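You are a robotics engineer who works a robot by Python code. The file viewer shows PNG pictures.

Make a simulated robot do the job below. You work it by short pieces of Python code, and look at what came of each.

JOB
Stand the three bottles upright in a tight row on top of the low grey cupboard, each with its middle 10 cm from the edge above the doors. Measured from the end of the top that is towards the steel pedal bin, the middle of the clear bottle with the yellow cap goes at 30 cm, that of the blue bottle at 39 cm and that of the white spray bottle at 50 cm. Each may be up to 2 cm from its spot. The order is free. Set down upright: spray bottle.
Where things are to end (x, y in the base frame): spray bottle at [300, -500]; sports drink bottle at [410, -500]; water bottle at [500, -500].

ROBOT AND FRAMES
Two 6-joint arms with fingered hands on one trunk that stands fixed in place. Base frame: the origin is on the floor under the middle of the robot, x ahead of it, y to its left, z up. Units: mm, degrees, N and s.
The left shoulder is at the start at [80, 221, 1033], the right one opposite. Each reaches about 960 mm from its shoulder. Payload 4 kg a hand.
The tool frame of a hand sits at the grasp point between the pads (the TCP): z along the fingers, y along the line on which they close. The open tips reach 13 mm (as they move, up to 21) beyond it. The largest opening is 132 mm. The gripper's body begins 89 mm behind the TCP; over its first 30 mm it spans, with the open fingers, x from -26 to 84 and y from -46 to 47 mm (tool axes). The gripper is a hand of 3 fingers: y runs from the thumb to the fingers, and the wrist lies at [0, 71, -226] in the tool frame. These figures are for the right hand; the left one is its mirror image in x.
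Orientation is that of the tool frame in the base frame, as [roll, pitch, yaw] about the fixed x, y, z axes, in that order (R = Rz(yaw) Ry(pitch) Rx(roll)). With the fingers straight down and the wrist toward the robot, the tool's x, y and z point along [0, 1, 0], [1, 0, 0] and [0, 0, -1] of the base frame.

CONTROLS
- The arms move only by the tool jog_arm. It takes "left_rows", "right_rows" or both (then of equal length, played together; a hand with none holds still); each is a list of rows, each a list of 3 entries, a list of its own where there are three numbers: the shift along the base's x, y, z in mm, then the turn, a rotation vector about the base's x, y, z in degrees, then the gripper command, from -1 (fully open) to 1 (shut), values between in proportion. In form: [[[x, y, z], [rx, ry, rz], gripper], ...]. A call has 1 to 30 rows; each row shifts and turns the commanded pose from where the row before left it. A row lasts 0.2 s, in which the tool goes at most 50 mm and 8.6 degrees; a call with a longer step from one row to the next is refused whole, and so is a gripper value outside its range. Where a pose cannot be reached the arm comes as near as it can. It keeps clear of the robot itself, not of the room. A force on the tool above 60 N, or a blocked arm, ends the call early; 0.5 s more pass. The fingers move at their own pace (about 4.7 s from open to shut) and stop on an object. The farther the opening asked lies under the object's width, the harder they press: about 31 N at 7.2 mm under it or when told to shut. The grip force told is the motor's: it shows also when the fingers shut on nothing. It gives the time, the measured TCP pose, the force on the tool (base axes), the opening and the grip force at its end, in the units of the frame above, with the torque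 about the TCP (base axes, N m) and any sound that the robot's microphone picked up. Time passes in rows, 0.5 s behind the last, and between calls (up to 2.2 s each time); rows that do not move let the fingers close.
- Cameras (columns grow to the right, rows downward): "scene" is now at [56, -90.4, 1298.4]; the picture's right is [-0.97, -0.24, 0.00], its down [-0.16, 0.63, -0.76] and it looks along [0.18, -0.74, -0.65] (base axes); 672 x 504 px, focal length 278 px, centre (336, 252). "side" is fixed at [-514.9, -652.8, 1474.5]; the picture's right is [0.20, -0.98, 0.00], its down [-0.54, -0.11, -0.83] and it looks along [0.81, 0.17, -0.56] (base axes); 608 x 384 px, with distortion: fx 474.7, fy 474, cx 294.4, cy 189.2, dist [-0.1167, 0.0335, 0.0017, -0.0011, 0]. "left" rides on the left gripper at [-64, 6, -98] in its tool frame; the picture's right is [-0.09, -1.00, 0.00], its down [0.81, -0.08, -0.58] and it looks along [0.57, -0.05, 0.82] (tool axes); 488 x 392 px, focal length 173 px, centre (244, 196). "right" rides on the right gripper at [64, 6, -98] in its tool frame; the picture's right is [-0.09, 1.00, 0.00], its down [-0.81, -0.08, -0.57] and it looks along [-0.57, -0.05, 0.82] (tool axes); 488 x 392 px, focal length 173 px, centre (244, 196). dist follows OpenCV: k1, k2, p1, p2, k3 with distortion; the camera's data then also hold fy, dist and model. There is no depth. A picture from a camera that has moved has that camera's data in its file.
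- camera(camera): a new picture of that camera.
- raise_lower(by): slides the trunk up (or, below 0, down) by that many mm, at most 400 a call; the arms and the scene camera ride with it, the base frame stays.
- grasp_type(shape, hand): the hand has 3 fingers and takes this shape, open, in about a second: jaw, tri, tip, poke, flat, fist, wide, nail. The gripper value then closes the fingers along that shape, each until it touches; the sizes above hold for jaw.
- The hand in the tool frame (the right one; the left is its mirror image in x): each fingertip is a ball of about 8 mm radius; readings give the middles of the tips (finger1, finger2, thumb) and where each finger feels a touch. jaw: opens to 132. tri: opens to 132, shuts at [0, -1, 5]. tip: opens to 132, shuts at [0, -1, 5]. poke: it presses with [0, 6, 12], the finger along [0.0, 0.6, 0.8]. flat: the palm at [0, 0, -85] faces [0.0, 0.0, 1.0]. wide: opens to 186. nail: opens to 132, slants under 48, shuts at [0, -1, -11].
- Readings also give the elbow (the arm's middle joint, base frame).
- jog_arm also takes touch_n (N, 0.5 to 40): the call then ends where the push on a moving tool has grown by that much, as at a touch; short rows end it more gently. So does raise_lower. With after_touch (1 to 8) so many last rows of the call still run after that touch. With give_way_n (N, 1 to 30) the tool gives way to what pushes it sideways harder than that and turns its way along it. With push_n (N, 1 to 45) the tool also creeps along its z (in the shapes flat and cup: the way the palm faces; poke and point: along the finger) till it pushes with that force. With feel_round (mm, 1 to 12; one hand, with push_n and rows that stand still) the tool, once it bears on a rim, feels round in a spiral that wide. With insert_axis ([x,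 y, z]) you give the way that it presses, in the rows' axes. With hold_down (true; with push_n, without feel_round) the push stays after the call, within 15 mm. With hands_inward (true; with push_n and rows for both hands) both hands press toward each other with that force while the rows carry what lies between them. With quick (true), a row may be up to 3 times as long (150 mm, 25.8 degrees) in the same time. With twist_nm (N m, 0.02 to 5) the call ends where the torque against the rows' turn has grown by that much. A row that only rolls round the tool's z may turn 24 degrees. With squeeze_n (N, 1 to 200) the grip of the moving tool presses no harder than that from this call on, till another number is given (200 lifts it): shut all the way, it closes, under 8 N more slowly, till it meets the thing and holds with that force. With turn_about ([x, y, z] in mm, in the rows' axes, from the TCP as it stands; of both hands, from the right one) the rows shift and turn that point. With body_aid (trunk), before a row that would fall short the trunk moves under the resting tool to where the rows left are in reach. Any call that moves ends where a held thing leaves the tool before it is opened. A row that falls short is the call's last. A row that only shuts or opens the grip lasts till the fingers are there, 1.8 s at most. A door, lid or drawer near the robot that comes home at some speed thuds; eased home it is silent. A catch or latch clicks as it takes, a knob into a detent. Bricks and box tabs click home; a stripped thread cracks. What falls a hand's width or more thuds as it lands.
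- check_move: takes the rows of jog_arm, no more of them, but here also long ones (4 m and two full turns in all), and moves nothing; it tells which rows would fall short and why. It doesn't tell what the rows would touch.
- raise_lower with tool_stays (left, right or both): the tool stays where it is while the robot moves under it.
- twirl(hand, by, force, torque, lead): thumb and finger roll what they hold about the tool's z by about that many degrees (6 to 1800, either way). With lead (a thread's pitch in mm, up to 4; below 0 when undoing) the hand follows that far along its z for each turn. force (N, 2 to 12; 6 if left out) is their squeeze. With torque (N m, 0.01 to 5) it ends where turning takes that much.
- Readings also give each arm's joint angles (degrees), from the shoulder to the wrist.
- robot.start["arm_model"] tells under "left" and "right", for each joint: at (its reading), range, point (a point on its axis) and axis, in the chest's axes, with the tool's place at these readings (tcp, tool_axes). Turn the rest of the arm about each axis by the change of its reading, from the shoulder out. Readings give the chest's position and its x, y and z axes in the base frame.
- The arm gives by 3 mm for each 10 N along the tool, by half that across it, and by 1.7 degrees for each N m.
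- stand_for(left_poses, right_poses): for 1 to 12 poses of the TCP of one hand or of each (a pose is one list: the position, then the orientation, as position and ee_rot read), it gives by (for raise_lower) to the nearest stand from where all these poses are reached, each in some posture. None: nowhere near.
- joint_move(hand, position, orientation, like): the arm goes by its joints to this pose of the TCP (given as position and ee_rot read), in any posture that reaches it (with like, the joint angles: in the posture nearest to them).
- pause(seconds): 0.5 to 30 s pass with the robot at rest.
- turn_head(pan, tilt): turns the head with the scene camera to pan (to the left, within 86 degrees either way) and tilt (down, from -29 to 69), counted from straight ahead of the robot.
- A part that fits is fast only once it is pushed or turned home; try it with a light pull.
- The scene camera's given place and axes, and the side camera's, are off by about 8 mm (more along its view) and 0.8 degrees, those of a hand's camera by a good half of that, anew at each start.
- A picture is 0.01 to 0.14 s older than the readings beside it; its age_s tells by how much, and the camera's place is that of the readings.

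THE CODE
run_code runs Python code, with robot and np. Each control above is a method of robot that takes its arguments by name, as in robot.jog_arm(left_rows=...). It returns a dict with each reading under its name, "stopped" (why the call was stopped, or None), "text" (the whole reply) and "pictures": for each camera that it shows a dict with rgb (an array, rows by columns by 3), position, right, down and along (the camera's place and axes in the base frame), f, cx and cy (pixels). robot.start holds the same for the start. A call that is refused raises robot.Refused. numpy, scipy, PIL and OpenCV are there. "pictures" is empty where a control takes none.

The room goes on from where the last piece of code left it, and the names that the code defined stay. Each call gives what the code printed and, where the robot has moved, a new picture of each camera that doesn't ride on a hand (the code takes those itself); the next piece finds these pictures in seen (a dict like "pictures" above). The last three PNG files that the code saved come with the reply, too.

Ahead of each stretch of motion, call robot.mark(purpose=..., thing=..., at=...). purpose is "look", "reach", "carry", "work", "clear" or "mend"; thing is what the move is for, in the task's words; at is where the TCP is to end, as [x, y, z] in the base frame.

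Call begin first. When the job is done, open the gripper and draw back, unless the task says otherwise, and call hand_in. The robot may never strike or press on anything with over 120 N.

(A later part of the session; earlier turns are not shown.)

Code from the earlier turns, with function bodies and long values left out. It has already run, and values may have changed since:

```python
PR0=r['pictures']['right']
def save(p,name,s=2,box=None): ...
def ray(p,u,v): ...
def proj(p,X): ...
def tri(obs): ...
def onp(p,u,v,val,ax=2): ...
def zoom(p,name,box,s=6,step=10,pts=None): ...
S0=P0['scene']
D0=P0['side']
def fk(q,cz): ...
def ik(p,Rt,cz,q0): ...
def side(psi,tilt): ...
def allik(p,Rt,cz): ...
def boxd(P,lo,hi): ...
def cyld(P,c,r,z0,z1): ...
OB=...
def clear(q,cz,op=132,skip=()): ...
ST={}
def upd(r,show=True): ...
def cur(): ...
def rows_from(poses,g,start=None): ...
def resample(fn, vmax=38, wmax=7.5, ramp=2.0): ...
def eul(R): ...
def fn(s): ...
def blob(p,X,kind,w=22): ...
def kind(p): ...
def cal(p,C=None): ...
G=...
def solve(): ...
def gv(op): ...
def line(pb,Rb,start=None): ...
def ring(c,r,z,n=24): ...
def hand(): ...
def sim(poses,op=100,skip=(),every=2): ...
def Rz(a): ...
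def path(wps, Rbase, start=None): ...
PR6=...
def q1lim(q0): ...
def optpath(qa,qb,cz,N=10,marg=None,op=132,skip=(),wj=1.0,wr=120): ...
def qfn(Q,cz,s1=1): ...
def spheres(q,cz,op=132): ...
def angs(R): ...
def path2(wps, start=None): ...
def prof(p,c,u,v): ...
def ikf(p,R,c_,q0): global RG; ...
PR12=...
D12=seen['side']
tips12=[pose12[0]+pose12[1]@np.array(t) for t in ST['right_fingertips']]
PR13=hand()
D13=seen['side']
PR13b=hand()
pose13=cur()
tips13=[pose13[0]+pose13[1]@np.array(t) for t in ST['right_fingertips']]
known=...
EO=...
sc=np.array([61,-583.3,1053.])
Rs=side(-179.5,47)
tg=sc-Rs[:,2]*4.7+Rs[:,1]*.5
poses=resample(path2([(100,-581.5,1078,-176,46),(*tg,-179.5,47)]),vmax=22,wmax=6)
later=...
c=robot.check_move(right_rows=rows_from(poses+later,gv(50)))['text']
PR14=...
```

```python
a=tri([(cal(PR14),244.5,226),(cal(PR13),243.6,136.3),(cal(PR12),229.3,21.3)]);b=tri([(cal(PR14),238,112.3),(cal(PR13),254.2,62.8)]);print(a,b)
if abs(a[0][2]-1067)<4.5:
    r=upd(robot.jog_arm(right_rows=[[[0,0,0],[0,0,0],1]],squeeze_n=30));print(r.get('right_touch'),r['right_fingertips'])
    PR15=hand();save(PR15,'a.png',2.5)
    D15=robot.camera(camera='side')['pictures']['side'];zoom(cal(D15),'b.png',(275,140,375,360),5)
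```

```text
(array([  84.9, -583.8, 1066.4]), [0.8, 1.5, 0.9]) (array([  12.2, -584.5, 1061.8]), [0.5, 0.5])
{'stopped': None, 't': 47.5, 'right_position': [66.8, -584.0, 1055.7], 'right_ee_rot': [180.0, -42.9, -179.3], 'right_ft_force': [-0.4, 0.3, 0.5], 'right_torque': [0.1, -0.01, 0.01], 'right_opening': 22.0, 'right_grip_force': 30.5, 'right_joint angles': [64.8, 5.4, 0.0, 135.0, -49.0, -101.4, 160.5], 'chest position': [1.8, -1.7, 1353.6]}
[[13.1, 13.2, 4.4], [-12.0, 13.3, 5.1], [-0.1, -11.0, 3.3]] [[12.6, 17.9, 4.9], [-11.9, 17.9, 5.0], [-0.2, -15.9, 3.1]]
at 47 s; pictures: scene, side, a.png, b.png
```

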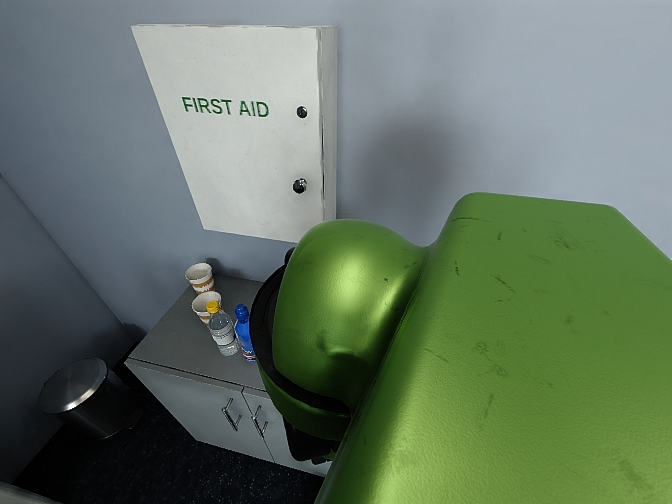

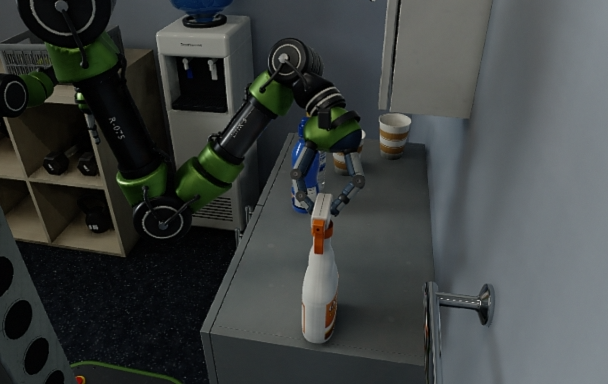

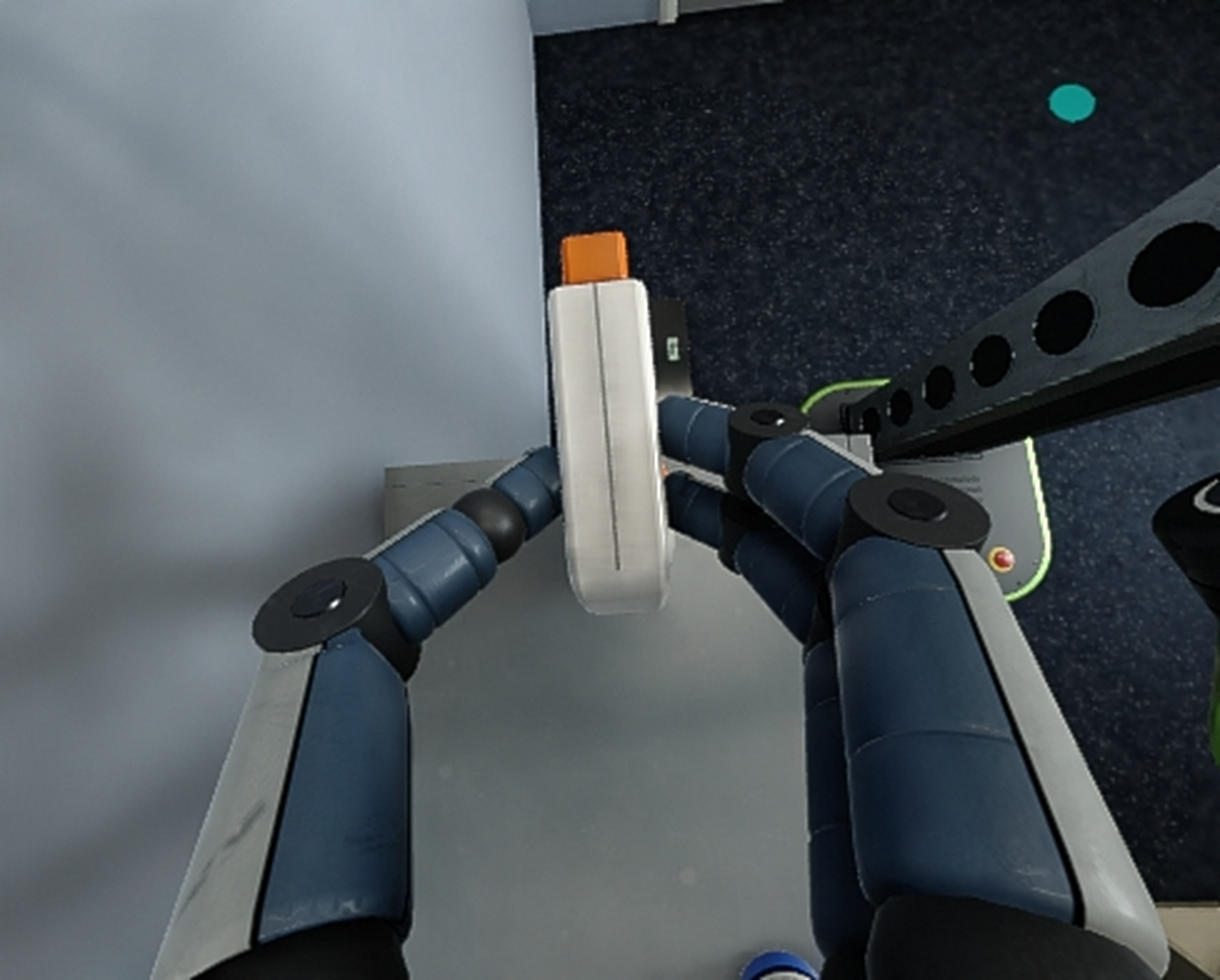

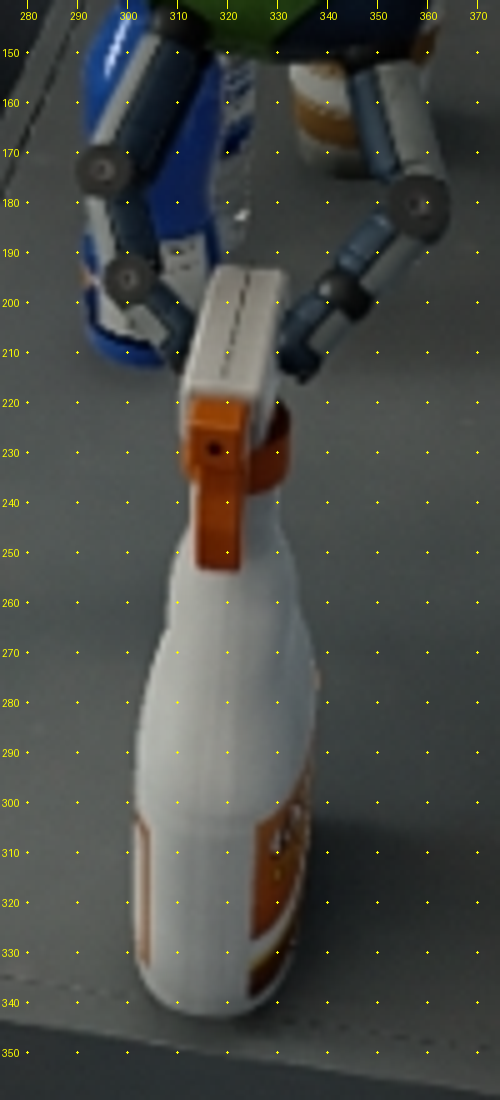

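```python
p,R=cur();zg=p[2];dpsi=27;offs=np.array([-4.5,1.0])
e=np.array([300,-497.])-Rz(dpsi)[:2,:2]@offs
poses=resample(path([(*p,0),(p[0]+4,p[1]+3,zg+17,0.5),(175,-535,zg+26,15),(e[0]-30,e[1]-6,zg+22,25.5),(e[0]-3,e[1],zg+14,dpsi),(*e,zg+7,dpsi)],R),vmax=24,wmax=5,ramp=3)
sim(poses,25,('spray',))
rows=rows_from(poses,1);c=robot.check_move(right_rows=rows+[[[0,0,-10],[0,0,0],1]])['text'];print(c)
if c.startswith('every'):
    robot.mark(purpose='carry',thing='spray bottle',at=[float(e[0]),float(e[1]),float(zg)])
    r=upd(robot.jog_arm(right_rows=rows));print(r.get('right_touch'))
    PR16=hand();save(PR16,'a.png',2.5)
    p=cur()[0];cc=p[:2]+Rz(dpsi)[:2,:2]@offs;print(cc,p[2]-zg)
    D16=robot.camera(camera='side')['pictures']['side'];zoom(cal(D16),'b.png',(240,90,380,260),6,pts=[(*cc,z) for z in range(806,1070,40)])
```

```text
0 [  67.2 -583.6 1060.3] [  64.5    5.7    0.   134.9  -49.4 -101.6  160. ] 0.0 [('cabinet', (40, 8)), ('rail', (108, 11)), ('wall', (140, 5))]
2 [  84.  -573.9 1076.5] [  61.     6.9    0.   137.2  -50.9 -104.4  157.7] 0.0 [('cabinet', (39, 8)), ('rail', (127, 11)), ('cupboard', (144, 14))]
4 [ 125.9 -555.1 1080.4] [  52.4    6.1    0.   139.3  -53.  -106.3  157.7] 0.0 [('cabinet', (48, 7)), ('cupboard', (147, 14)), ('blue', (168, 18))]
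6 [ 168.5 -537.5 1081.7] [  43.9    6.1    0.   139.6  -55.  -107.8  158.4] 0.0 [('cabinet', (53, 5)), ('blue', (149, 8)), ('cupboard', (151, 14))]
8 [ 211.7 -521.5 1081.2] [  36.     6.9    0.   138.3  -56.9 -108.8  159.7] 0.0 [('cabinet', (73, 5)), ('blue', (121, 8)), ('cupboard', (154, 14))]
10 [ 255.5 -507.1 1079.2] [  29.1    8.6    0.   135.4  -58.1 -109.3  161.5] 0.0 [('cabinet', (91, 5)), ('blue', (101, 8)), ('water', (156, 8))]
12 [ 294.5 -496.9 1073.5] [  24.3   10.6    0.   131.2  -58.9 -109.2  164.2] 0.0 [('blue', (77, 11)), ('cabinet', (105, 5)), ('water', (131, 8))]
14 [ 304.5 -495.8 1062.7] [  23.4   10.2    0.   129.2  -58.6 -108.3  166.5] 0.0 [('blue', (63, 11)), ('cabinet', (110, 5)), ('water', (117, 8))]
every row is in reach
right fingertips at the last pose, as now bent (base frame): [[284.0, -484.0, 1058.0], [300.0, -476.0, 1041.0], [309.0, -510.0, 1051.0]]
{'stopped': None, 't': 50.8, 'right_position': [303.5, -494.6, 1065.5], 'right_ee_rot': [179.6, -43.0, -152.1], 'right_ft_force': [0.2, 0.6, -7.8], 'right_torque': [0.01, 0.0, 0.0], 'right_opening': 21.5, 'right_grip_force': 30.1, 'right_joint angles': [23.3, 10.7, 0.0, 130.0, -58.8, -109.1, 165.6], 'chest position': [4.9, -1.4, 1352.5]}
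[[12.5, 12.5, 5.2], [-11.7, 13.4, 4.6], [-0.4, -11.1, 2.6]]
[ 299.  -495.8] 9.799999999999955
at 51 s; pictures: scene, side, a.png, b.png
```

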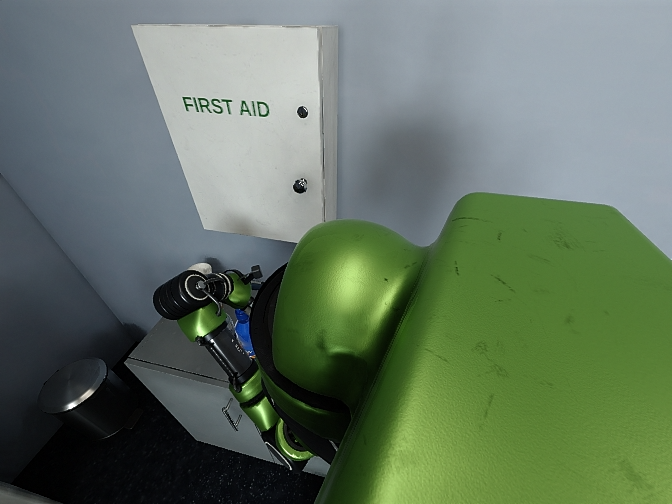

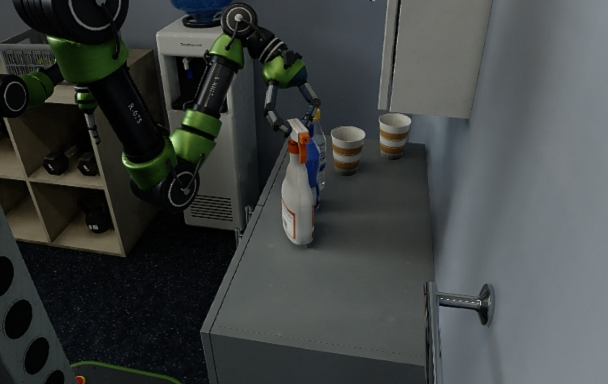

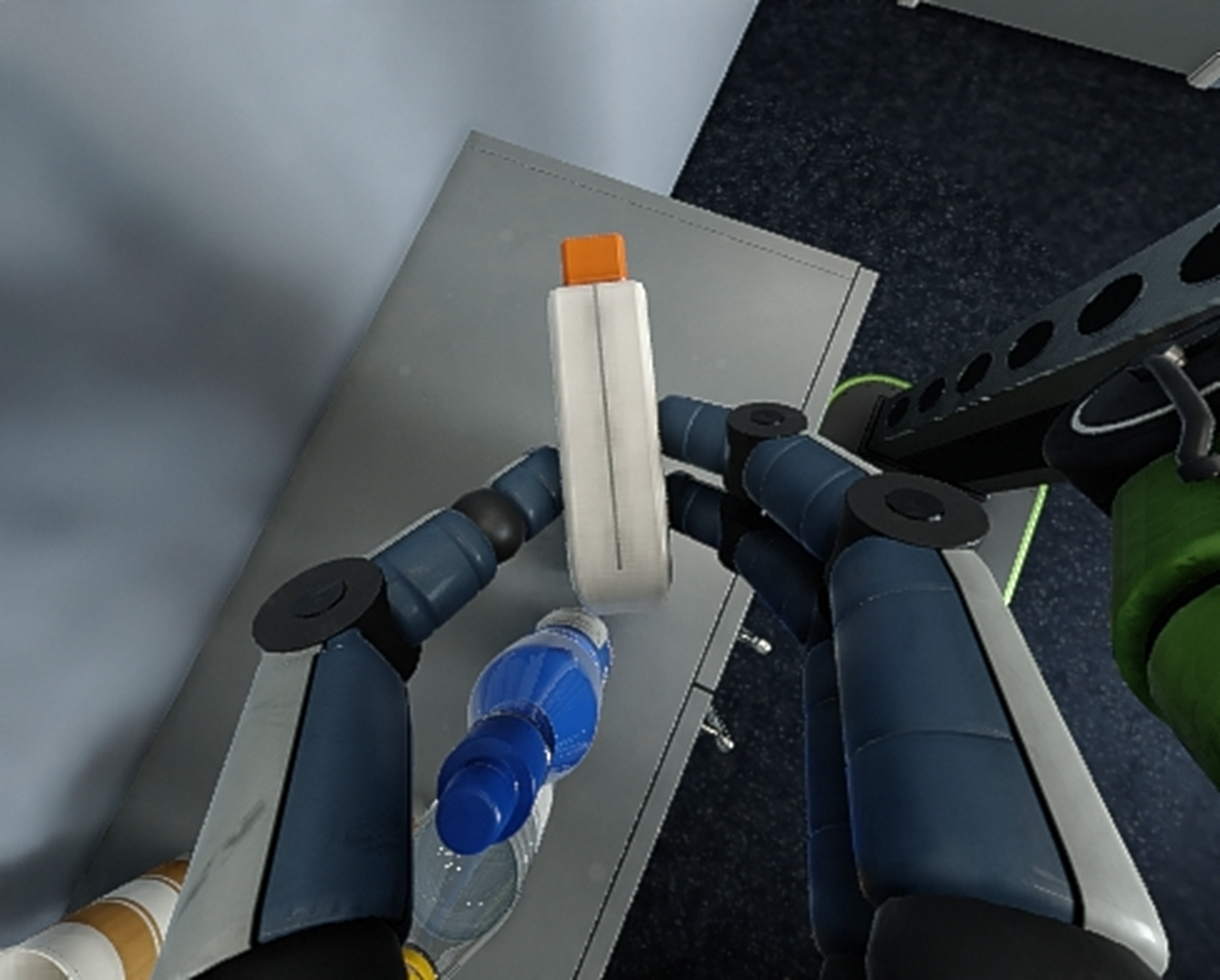

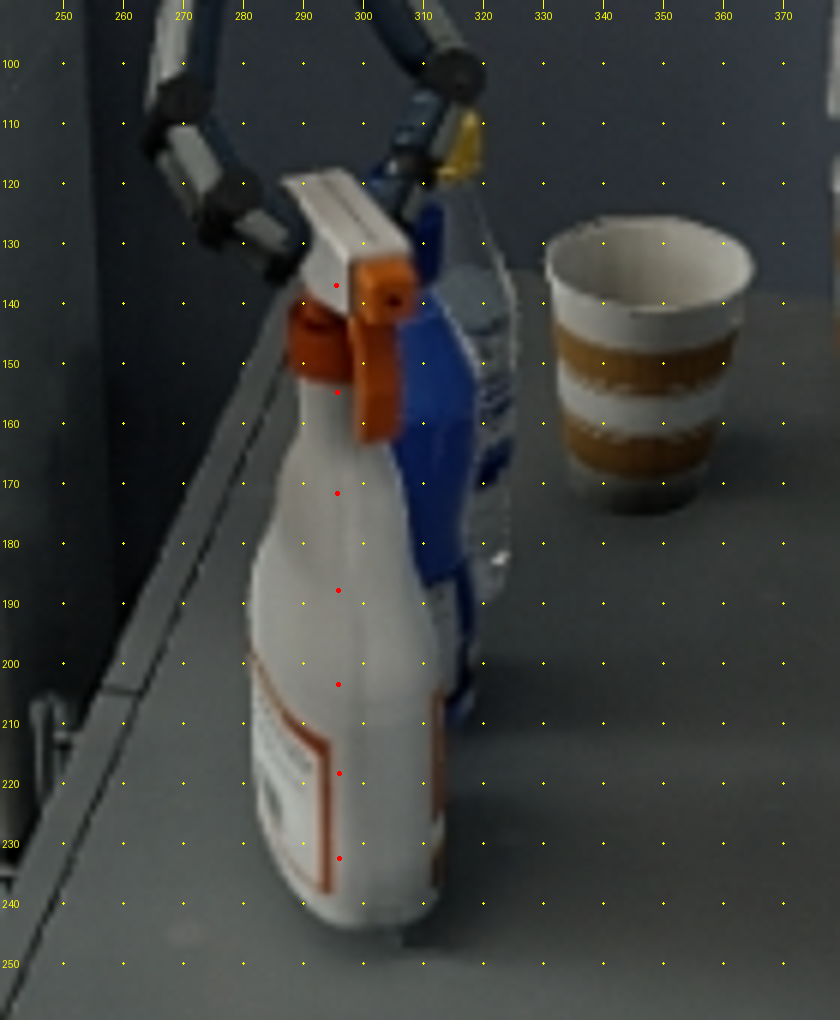

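```python
r=upd(robot.jog_arm(right_rows=[[[0,0,-3],[0,0,0],1]]*2+[[[0,0,-1.3],[0,0,0],1]]*6+[[[0,0,0],[0,0,0],1]]*0,touch_n=6.5));print(r['text'][:80],r.get('right_touch'),[k for k in r if 'touch' in k])
D17=robot.camera(camera='side')['pictures']['side'];zoom(cal(D17),'b.png',(240,90,380,260),6,pts=[(300,-497,z) for z in range(800,1070,40)])
```

```text
{'stopped': "stopped in row 7 (right hand): the force on the tool changed by as much as was asked; the commanded pose now lies on the row's line, as far along as the tool got", 't': 52.8, 'right_position': [304.2, -493.8, 1055.4], 'right_ee_rot': [179.6, -42.9, -152.0], 'right_ft_force': [-0.2, -0.5, -6.0], 'right_torque': [0.02, -0.04, -0.02], 'right_opening': 21.9, 'right_grip_force': 30.0, 'right_joint angles': [23.3, 9.6, 0.0, 129.5, -58.4, -108.4, 167.0], 'chest position': [5.0, -1.4, 1352.4]}
t: 52.8
left_position: [729.0, 220.2, 822.8]
left_ee_rot: [151.5, -0.2, 90.0]
le [[12.1, 13.5, 5.0], [-11.5, 13.3, 5.0], [-0.3, -10.9, 3.4]] ['right_touch']
at 53 s; pictures: scene, side, b.png
```

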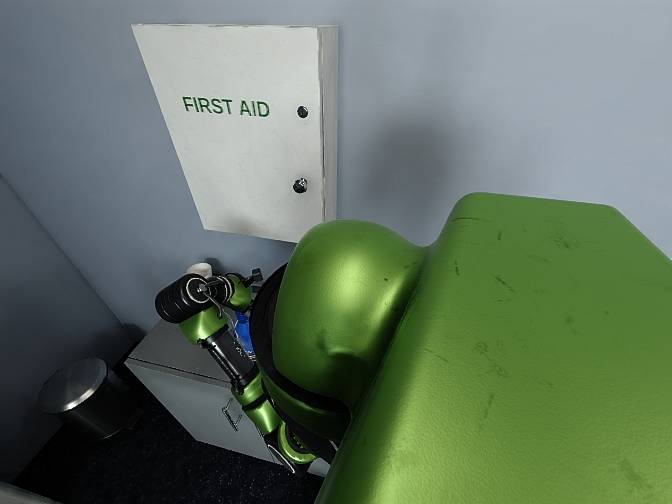

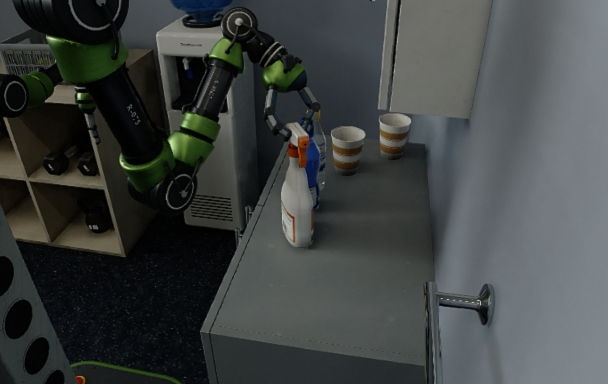

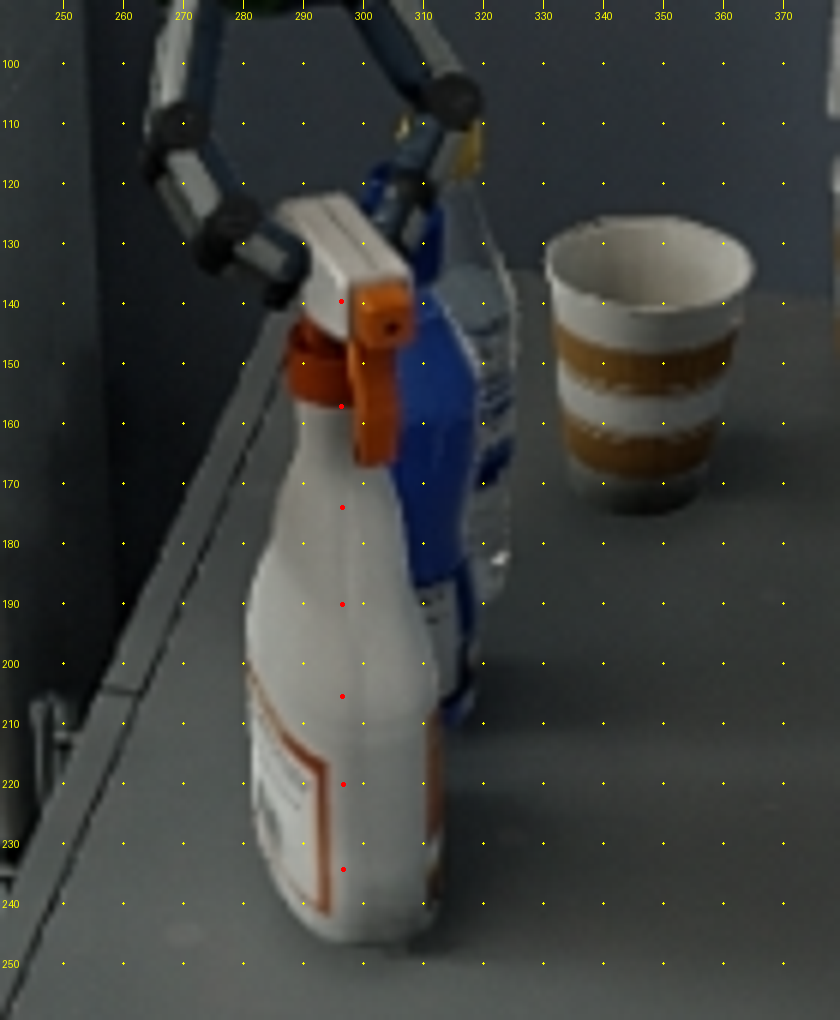

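```python
r=upd(robot.jog_arm(right_rows=[[[0,0,-1.5],[0,0,0],1]]))
robot.mark(purpose='clear',thing='spray bottle',at=[375,-365,1135])
r=upd(robot.jog_arm(right_rows=[[[0,0,0],[0,0,0],gv(60)]]))
OB['spray']=lambda P:cyld(P,(300,-495),58,800,1072)
poses=resample(path2([(318,-486,1095,-152,45),(338,-455,1122,-146,41),(375,-365,1135,-130,36)]),vmax=32)
sim(poses,80,every=1)
rows=rows_from(poses,gv(100));c=robot.check_move(right_rows=rows)['text'];print(c)
save(hand(),'a.png',2)
```

```text
{'stopped': None, 't': 53.2, 'right_position': [303.9, -492.6, 1056.1], 'right_ee_rot': [179.7, -42.9, -152.1], 'right_ft_force': [0.9, 0.2, -2.4], 'right_torque': [0.0, -0.02, 0.01], 'right_opening': 21.9, 'right_grip_force': 30.3, 'right_joint angles': [23.2, 9.5, 0.0, 129.6, -58.4, -108.3, 167.2], 'chest position': [4.1, -1.8, 1352.9]}
{'stopped': None, 't': 55.4, 'right_position': [303.5, -492.4, 1056.0], 'right_ee_rot': [179.8, -43.0, -152.2], 'right_ft_force': [-0.2, -0.6, -0.7], 'right_torque': [0.02, -0.01, -0.01], 'right_opening': 59.6, 'right_grip_force': 0.0, 'right_joint angles': [23.2, 9.5, 0.0, 129.5, -58.4, -108.3, 167.1], 'chest position': [3.9, -1.5, 1352.8]}
0 [ 306.  -492.1 1064.5] [  22.7   10.6    0.   129.1  -59.4 -108.9  166.2] 0.0 [('spray', (-9, 0)), ('blue', (61, 11)), ('cabinet', (105, 5))]
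1 [ 313.1 -489.  1084.6] [  21.4   13.5    0.   128.9  -61.7 -110.6  163.1] 0.0 [('spray', (-8, 1)), ('blue', (70, 11)), ('cabinet', (103, 5))]
2 [ 326.5 -475.7 1109.4] [  17.7   16.5    0.   128.6  -65.7 -112.1  158.8] 0.0 [('spray', (16, 1)), ('blue', (76, 2)), ('cabinet', (115, 11))]
3 [ 340.1 -451.  1123.3] [  11.8   16.9    0.   129.4  -69.  -112.3  155.3] 0.0 [('spray', (39, 1)), ('blue', (79, 2)), ('water', (133, 11))]
4 [ 353.3 -422.9 1130. ] [   5.6   16.6    0.   130.   -71.5 -112.3  153.4] 0.0 [('spray', (54, 2)), ('blue', (86, 2)), ('water', (131, 2))]
5 [ 364.9 -393.7 1133.8] [  -0.6   16.2    0.   130.5  -73.5 -112.3  152.1] 0.0 [('spray', (74, 2)), ('blue', (97, 2)), ('water', (134, 2))]
6 [ 372.2 -373.4 1134.9] [  -4.8   15.9    0.   130.6  -74.5 -112.3  151.7] 0.0 [('spray', (90, 2)), ('blue', (109, 2)), ('water', (138, 2))]
7 [ 375. -365. 1135.] [  -6.5   15.7    0.   130.7  -74.8 -112.4  151.6] 0.0 [('spray', (98, 2)), ('blue', (114, 2)), ('water', (141, 2))]
every row is in reach
right fingertips at the last pose, as now bent (base frame): [[339.0, -352.0, 1139.0], [348.0, -341.0, 1120.0], [402.0, -395.0, 1130.0]]
at 55 s; pictures: scene, side, a.png
```

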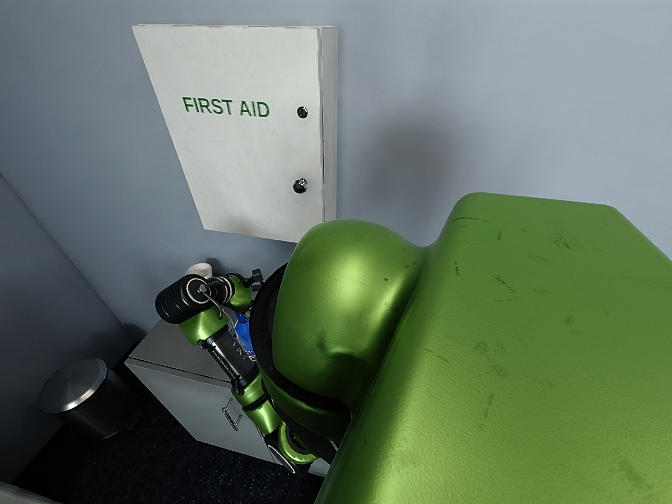

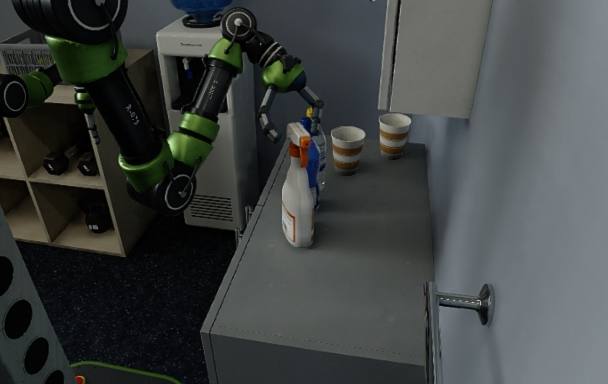

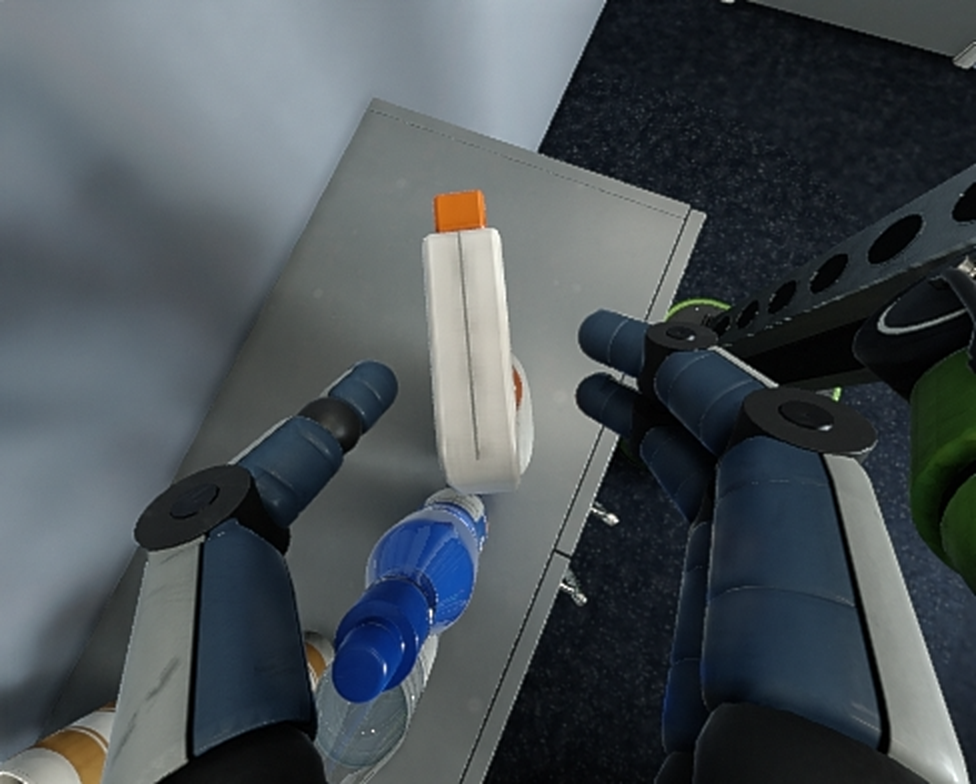

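```python
r=upd(robot.jog_arm(right_rows=rows_from(poses,-1)))
PR18=hand();D18=robot.camera(camera='side')['pictures']['side'];S18=robot.camera(camera='scene')['pictures']['scene']
T=[(300,-500,1067),(410,-500,1033),(500,-500,1014),(300,-500,799),(410,-500,799),(500,-500,799)]
zoom(cal(PR18),'a.png',(0,60,400,392),3,step=20,pts=T)
zoom(cal(D18),'b.png',(240,90,420,260),6,pts=T)
zoom(cal(S18),'c.png',(120,250,280,400),6,pts=T)
```

```text
{'stopped': None, 't': 57.8, 'right_position': [376.5, -367.2, 1133.7], 'right_ee_rot': [179.9, -53.6, -129.8], 'right_ft_force': [-0.4, 0.2, -0.5], 'right_torque': [-0.01, 0.02, 0.01], 'right_opening': 131.8, 'right_grip_force': 0.0, 'right_joint angles': [-6.2, 15.7, 0.0, 131.3, -74.4, -112.3, 151.6], 'chest position': [4.5, -0.0, 1353.6]}
at 58 s; pictures: scene, side, a.png, b.png, c.png
```

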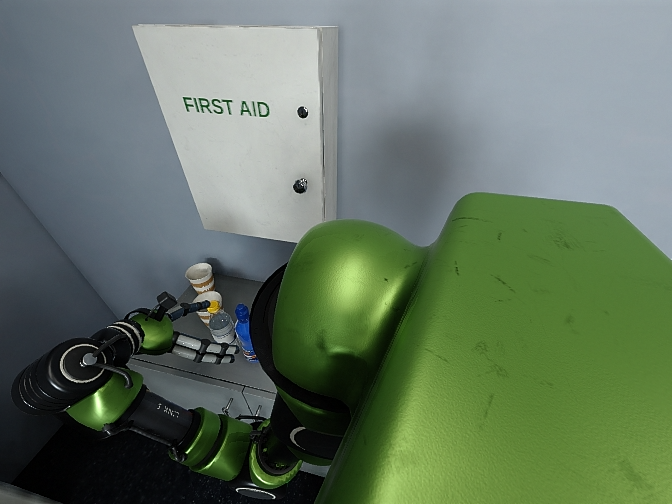

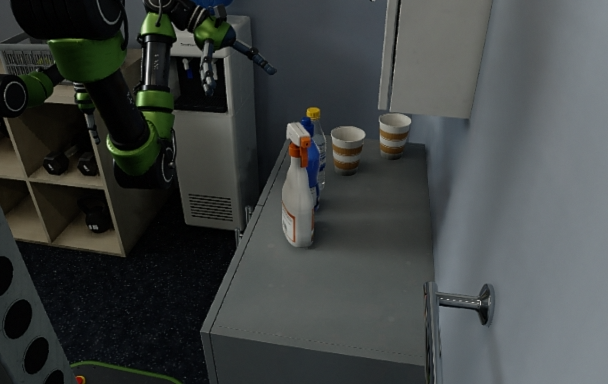

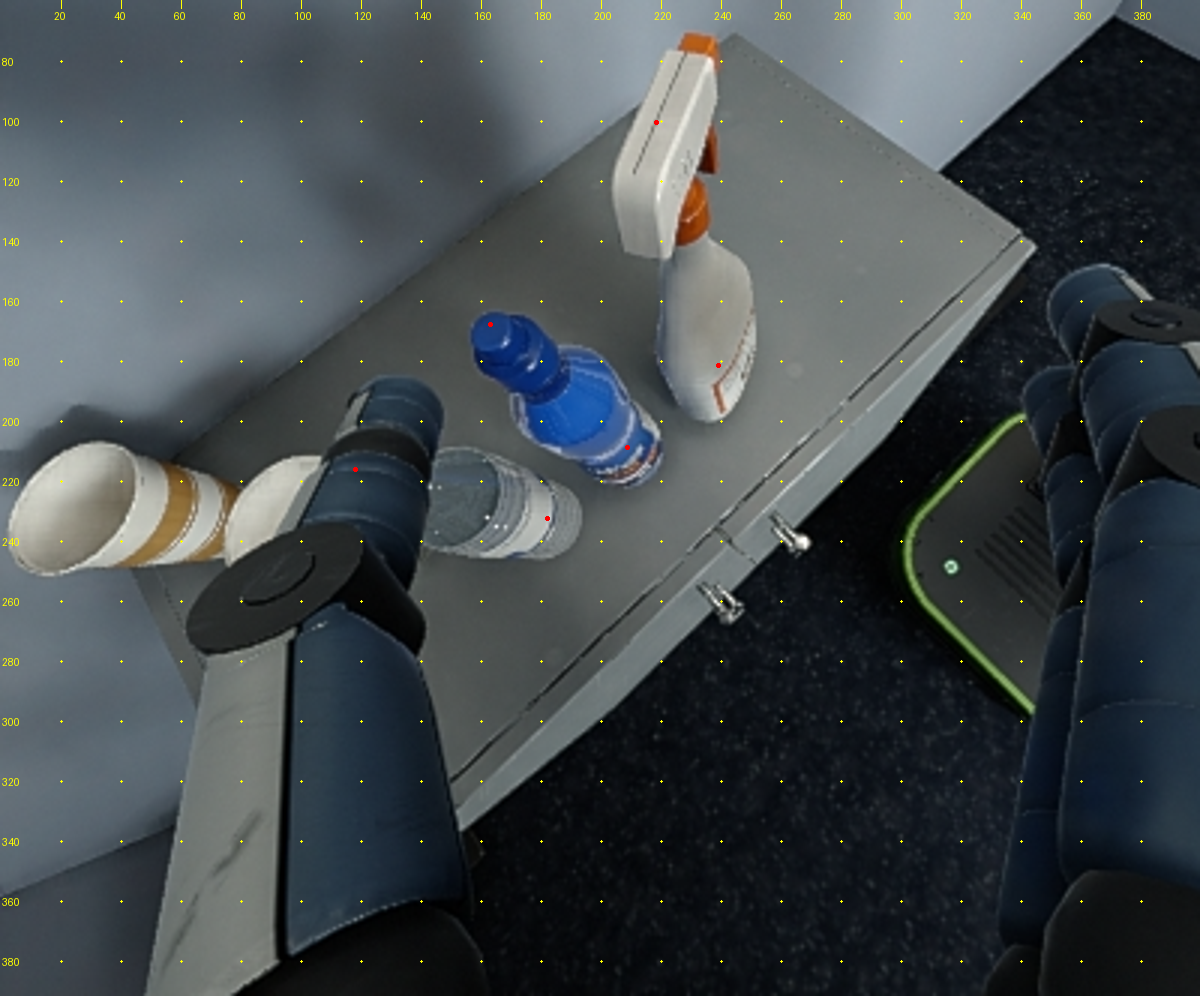

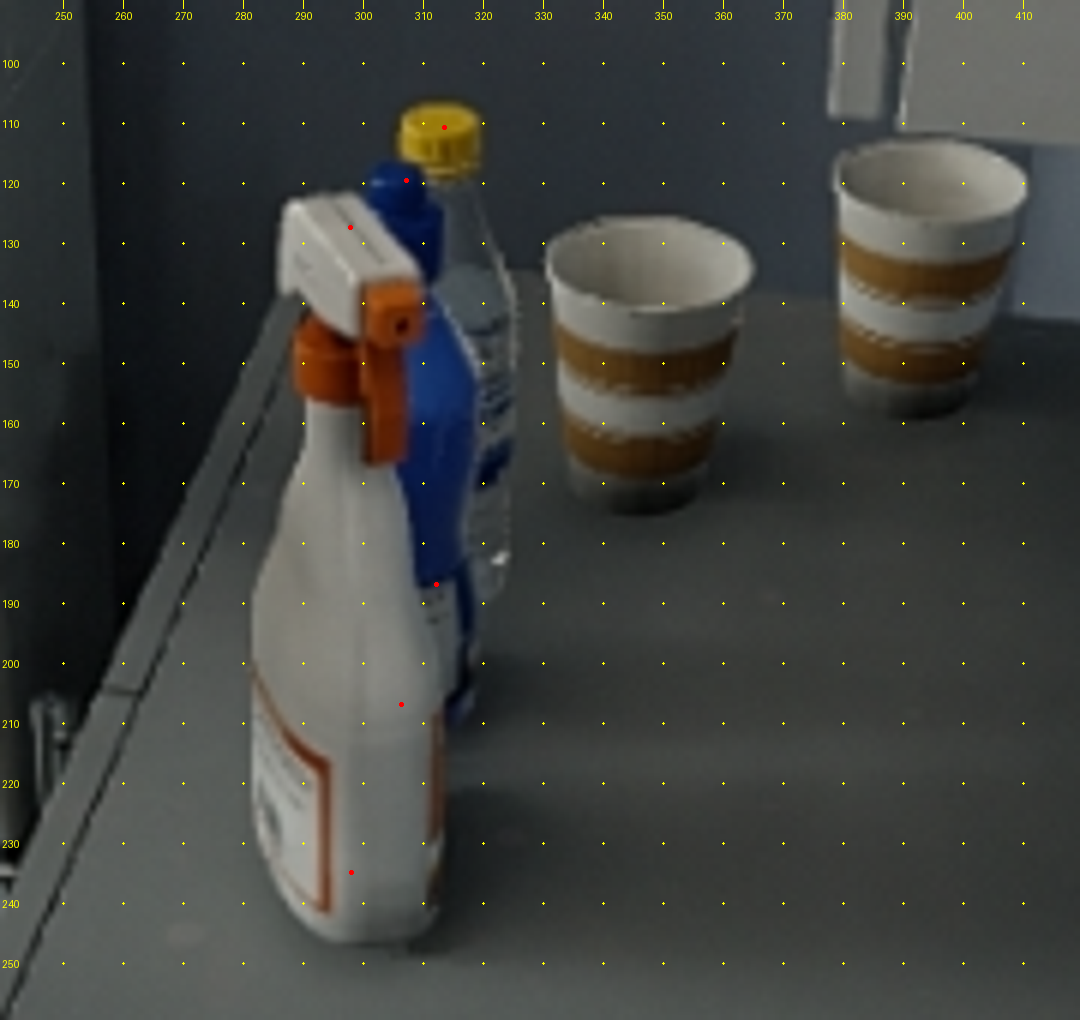

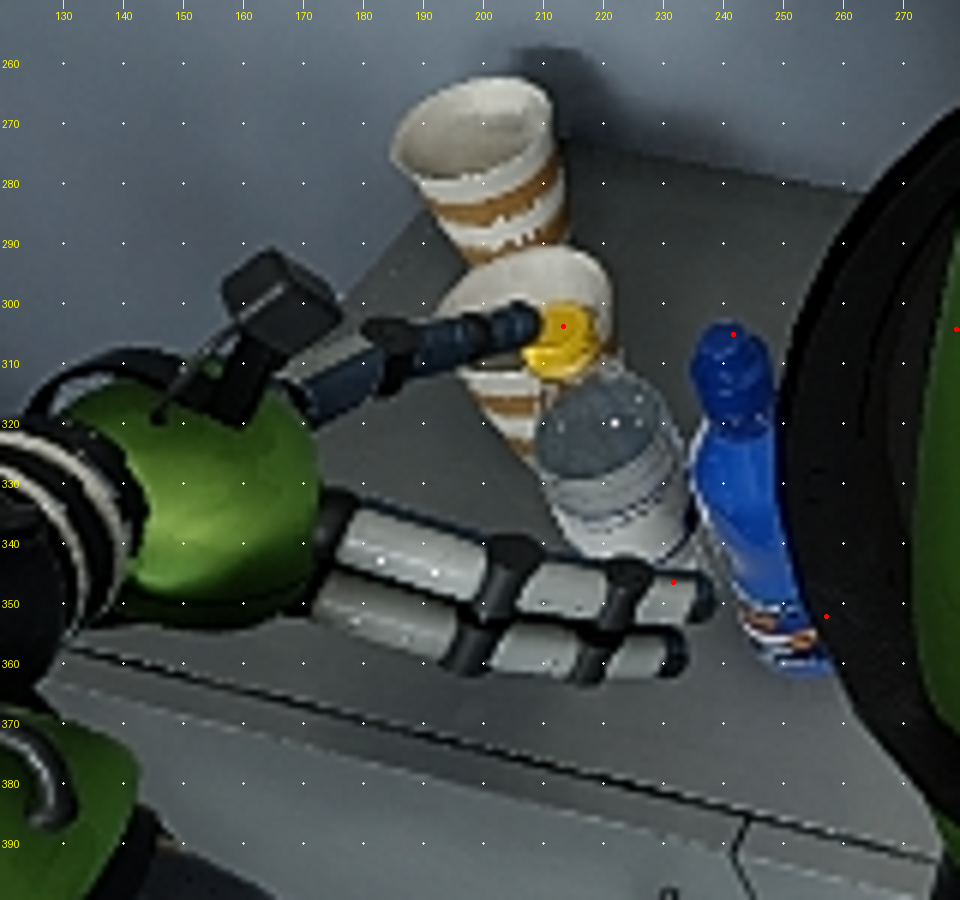

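```python
print('water',tri([(cal(D18),312.7,109.7),(cal(S18),212.7,304)]))
print('blue',tri([(cal(D18),305.8,118.7),(cal(S18),241,306.5),(cal(PR18),163,170.5)]))
print('spray',tri([(cal(D18),296.5,150),(cal(PR18),227.5,131)]))
print('edge',onp(cal(PR18),239,235.5,799),onp(cal(PR18),150,320,799),onp(cal(S18),180,295,799))
```

```text
water (array([ 500. , -497.8, 1016.3]), [0.2, 0.2])
blue (array([ 411.6, -496.5, 1033. ]), [0.8, 1.5, 0.8])
spray (array([ 301.8, -495.3, 1014.7]), [1.7, 1.7])
edge [ 399.2 -393.2  799. ] [ 670.3 -395.3  799. ] [ 805.8 -656.   799. ]
at 58 s; pictures: none, as the robot has not moved
```

Request:
hand_in()

```text
Handed in.
```

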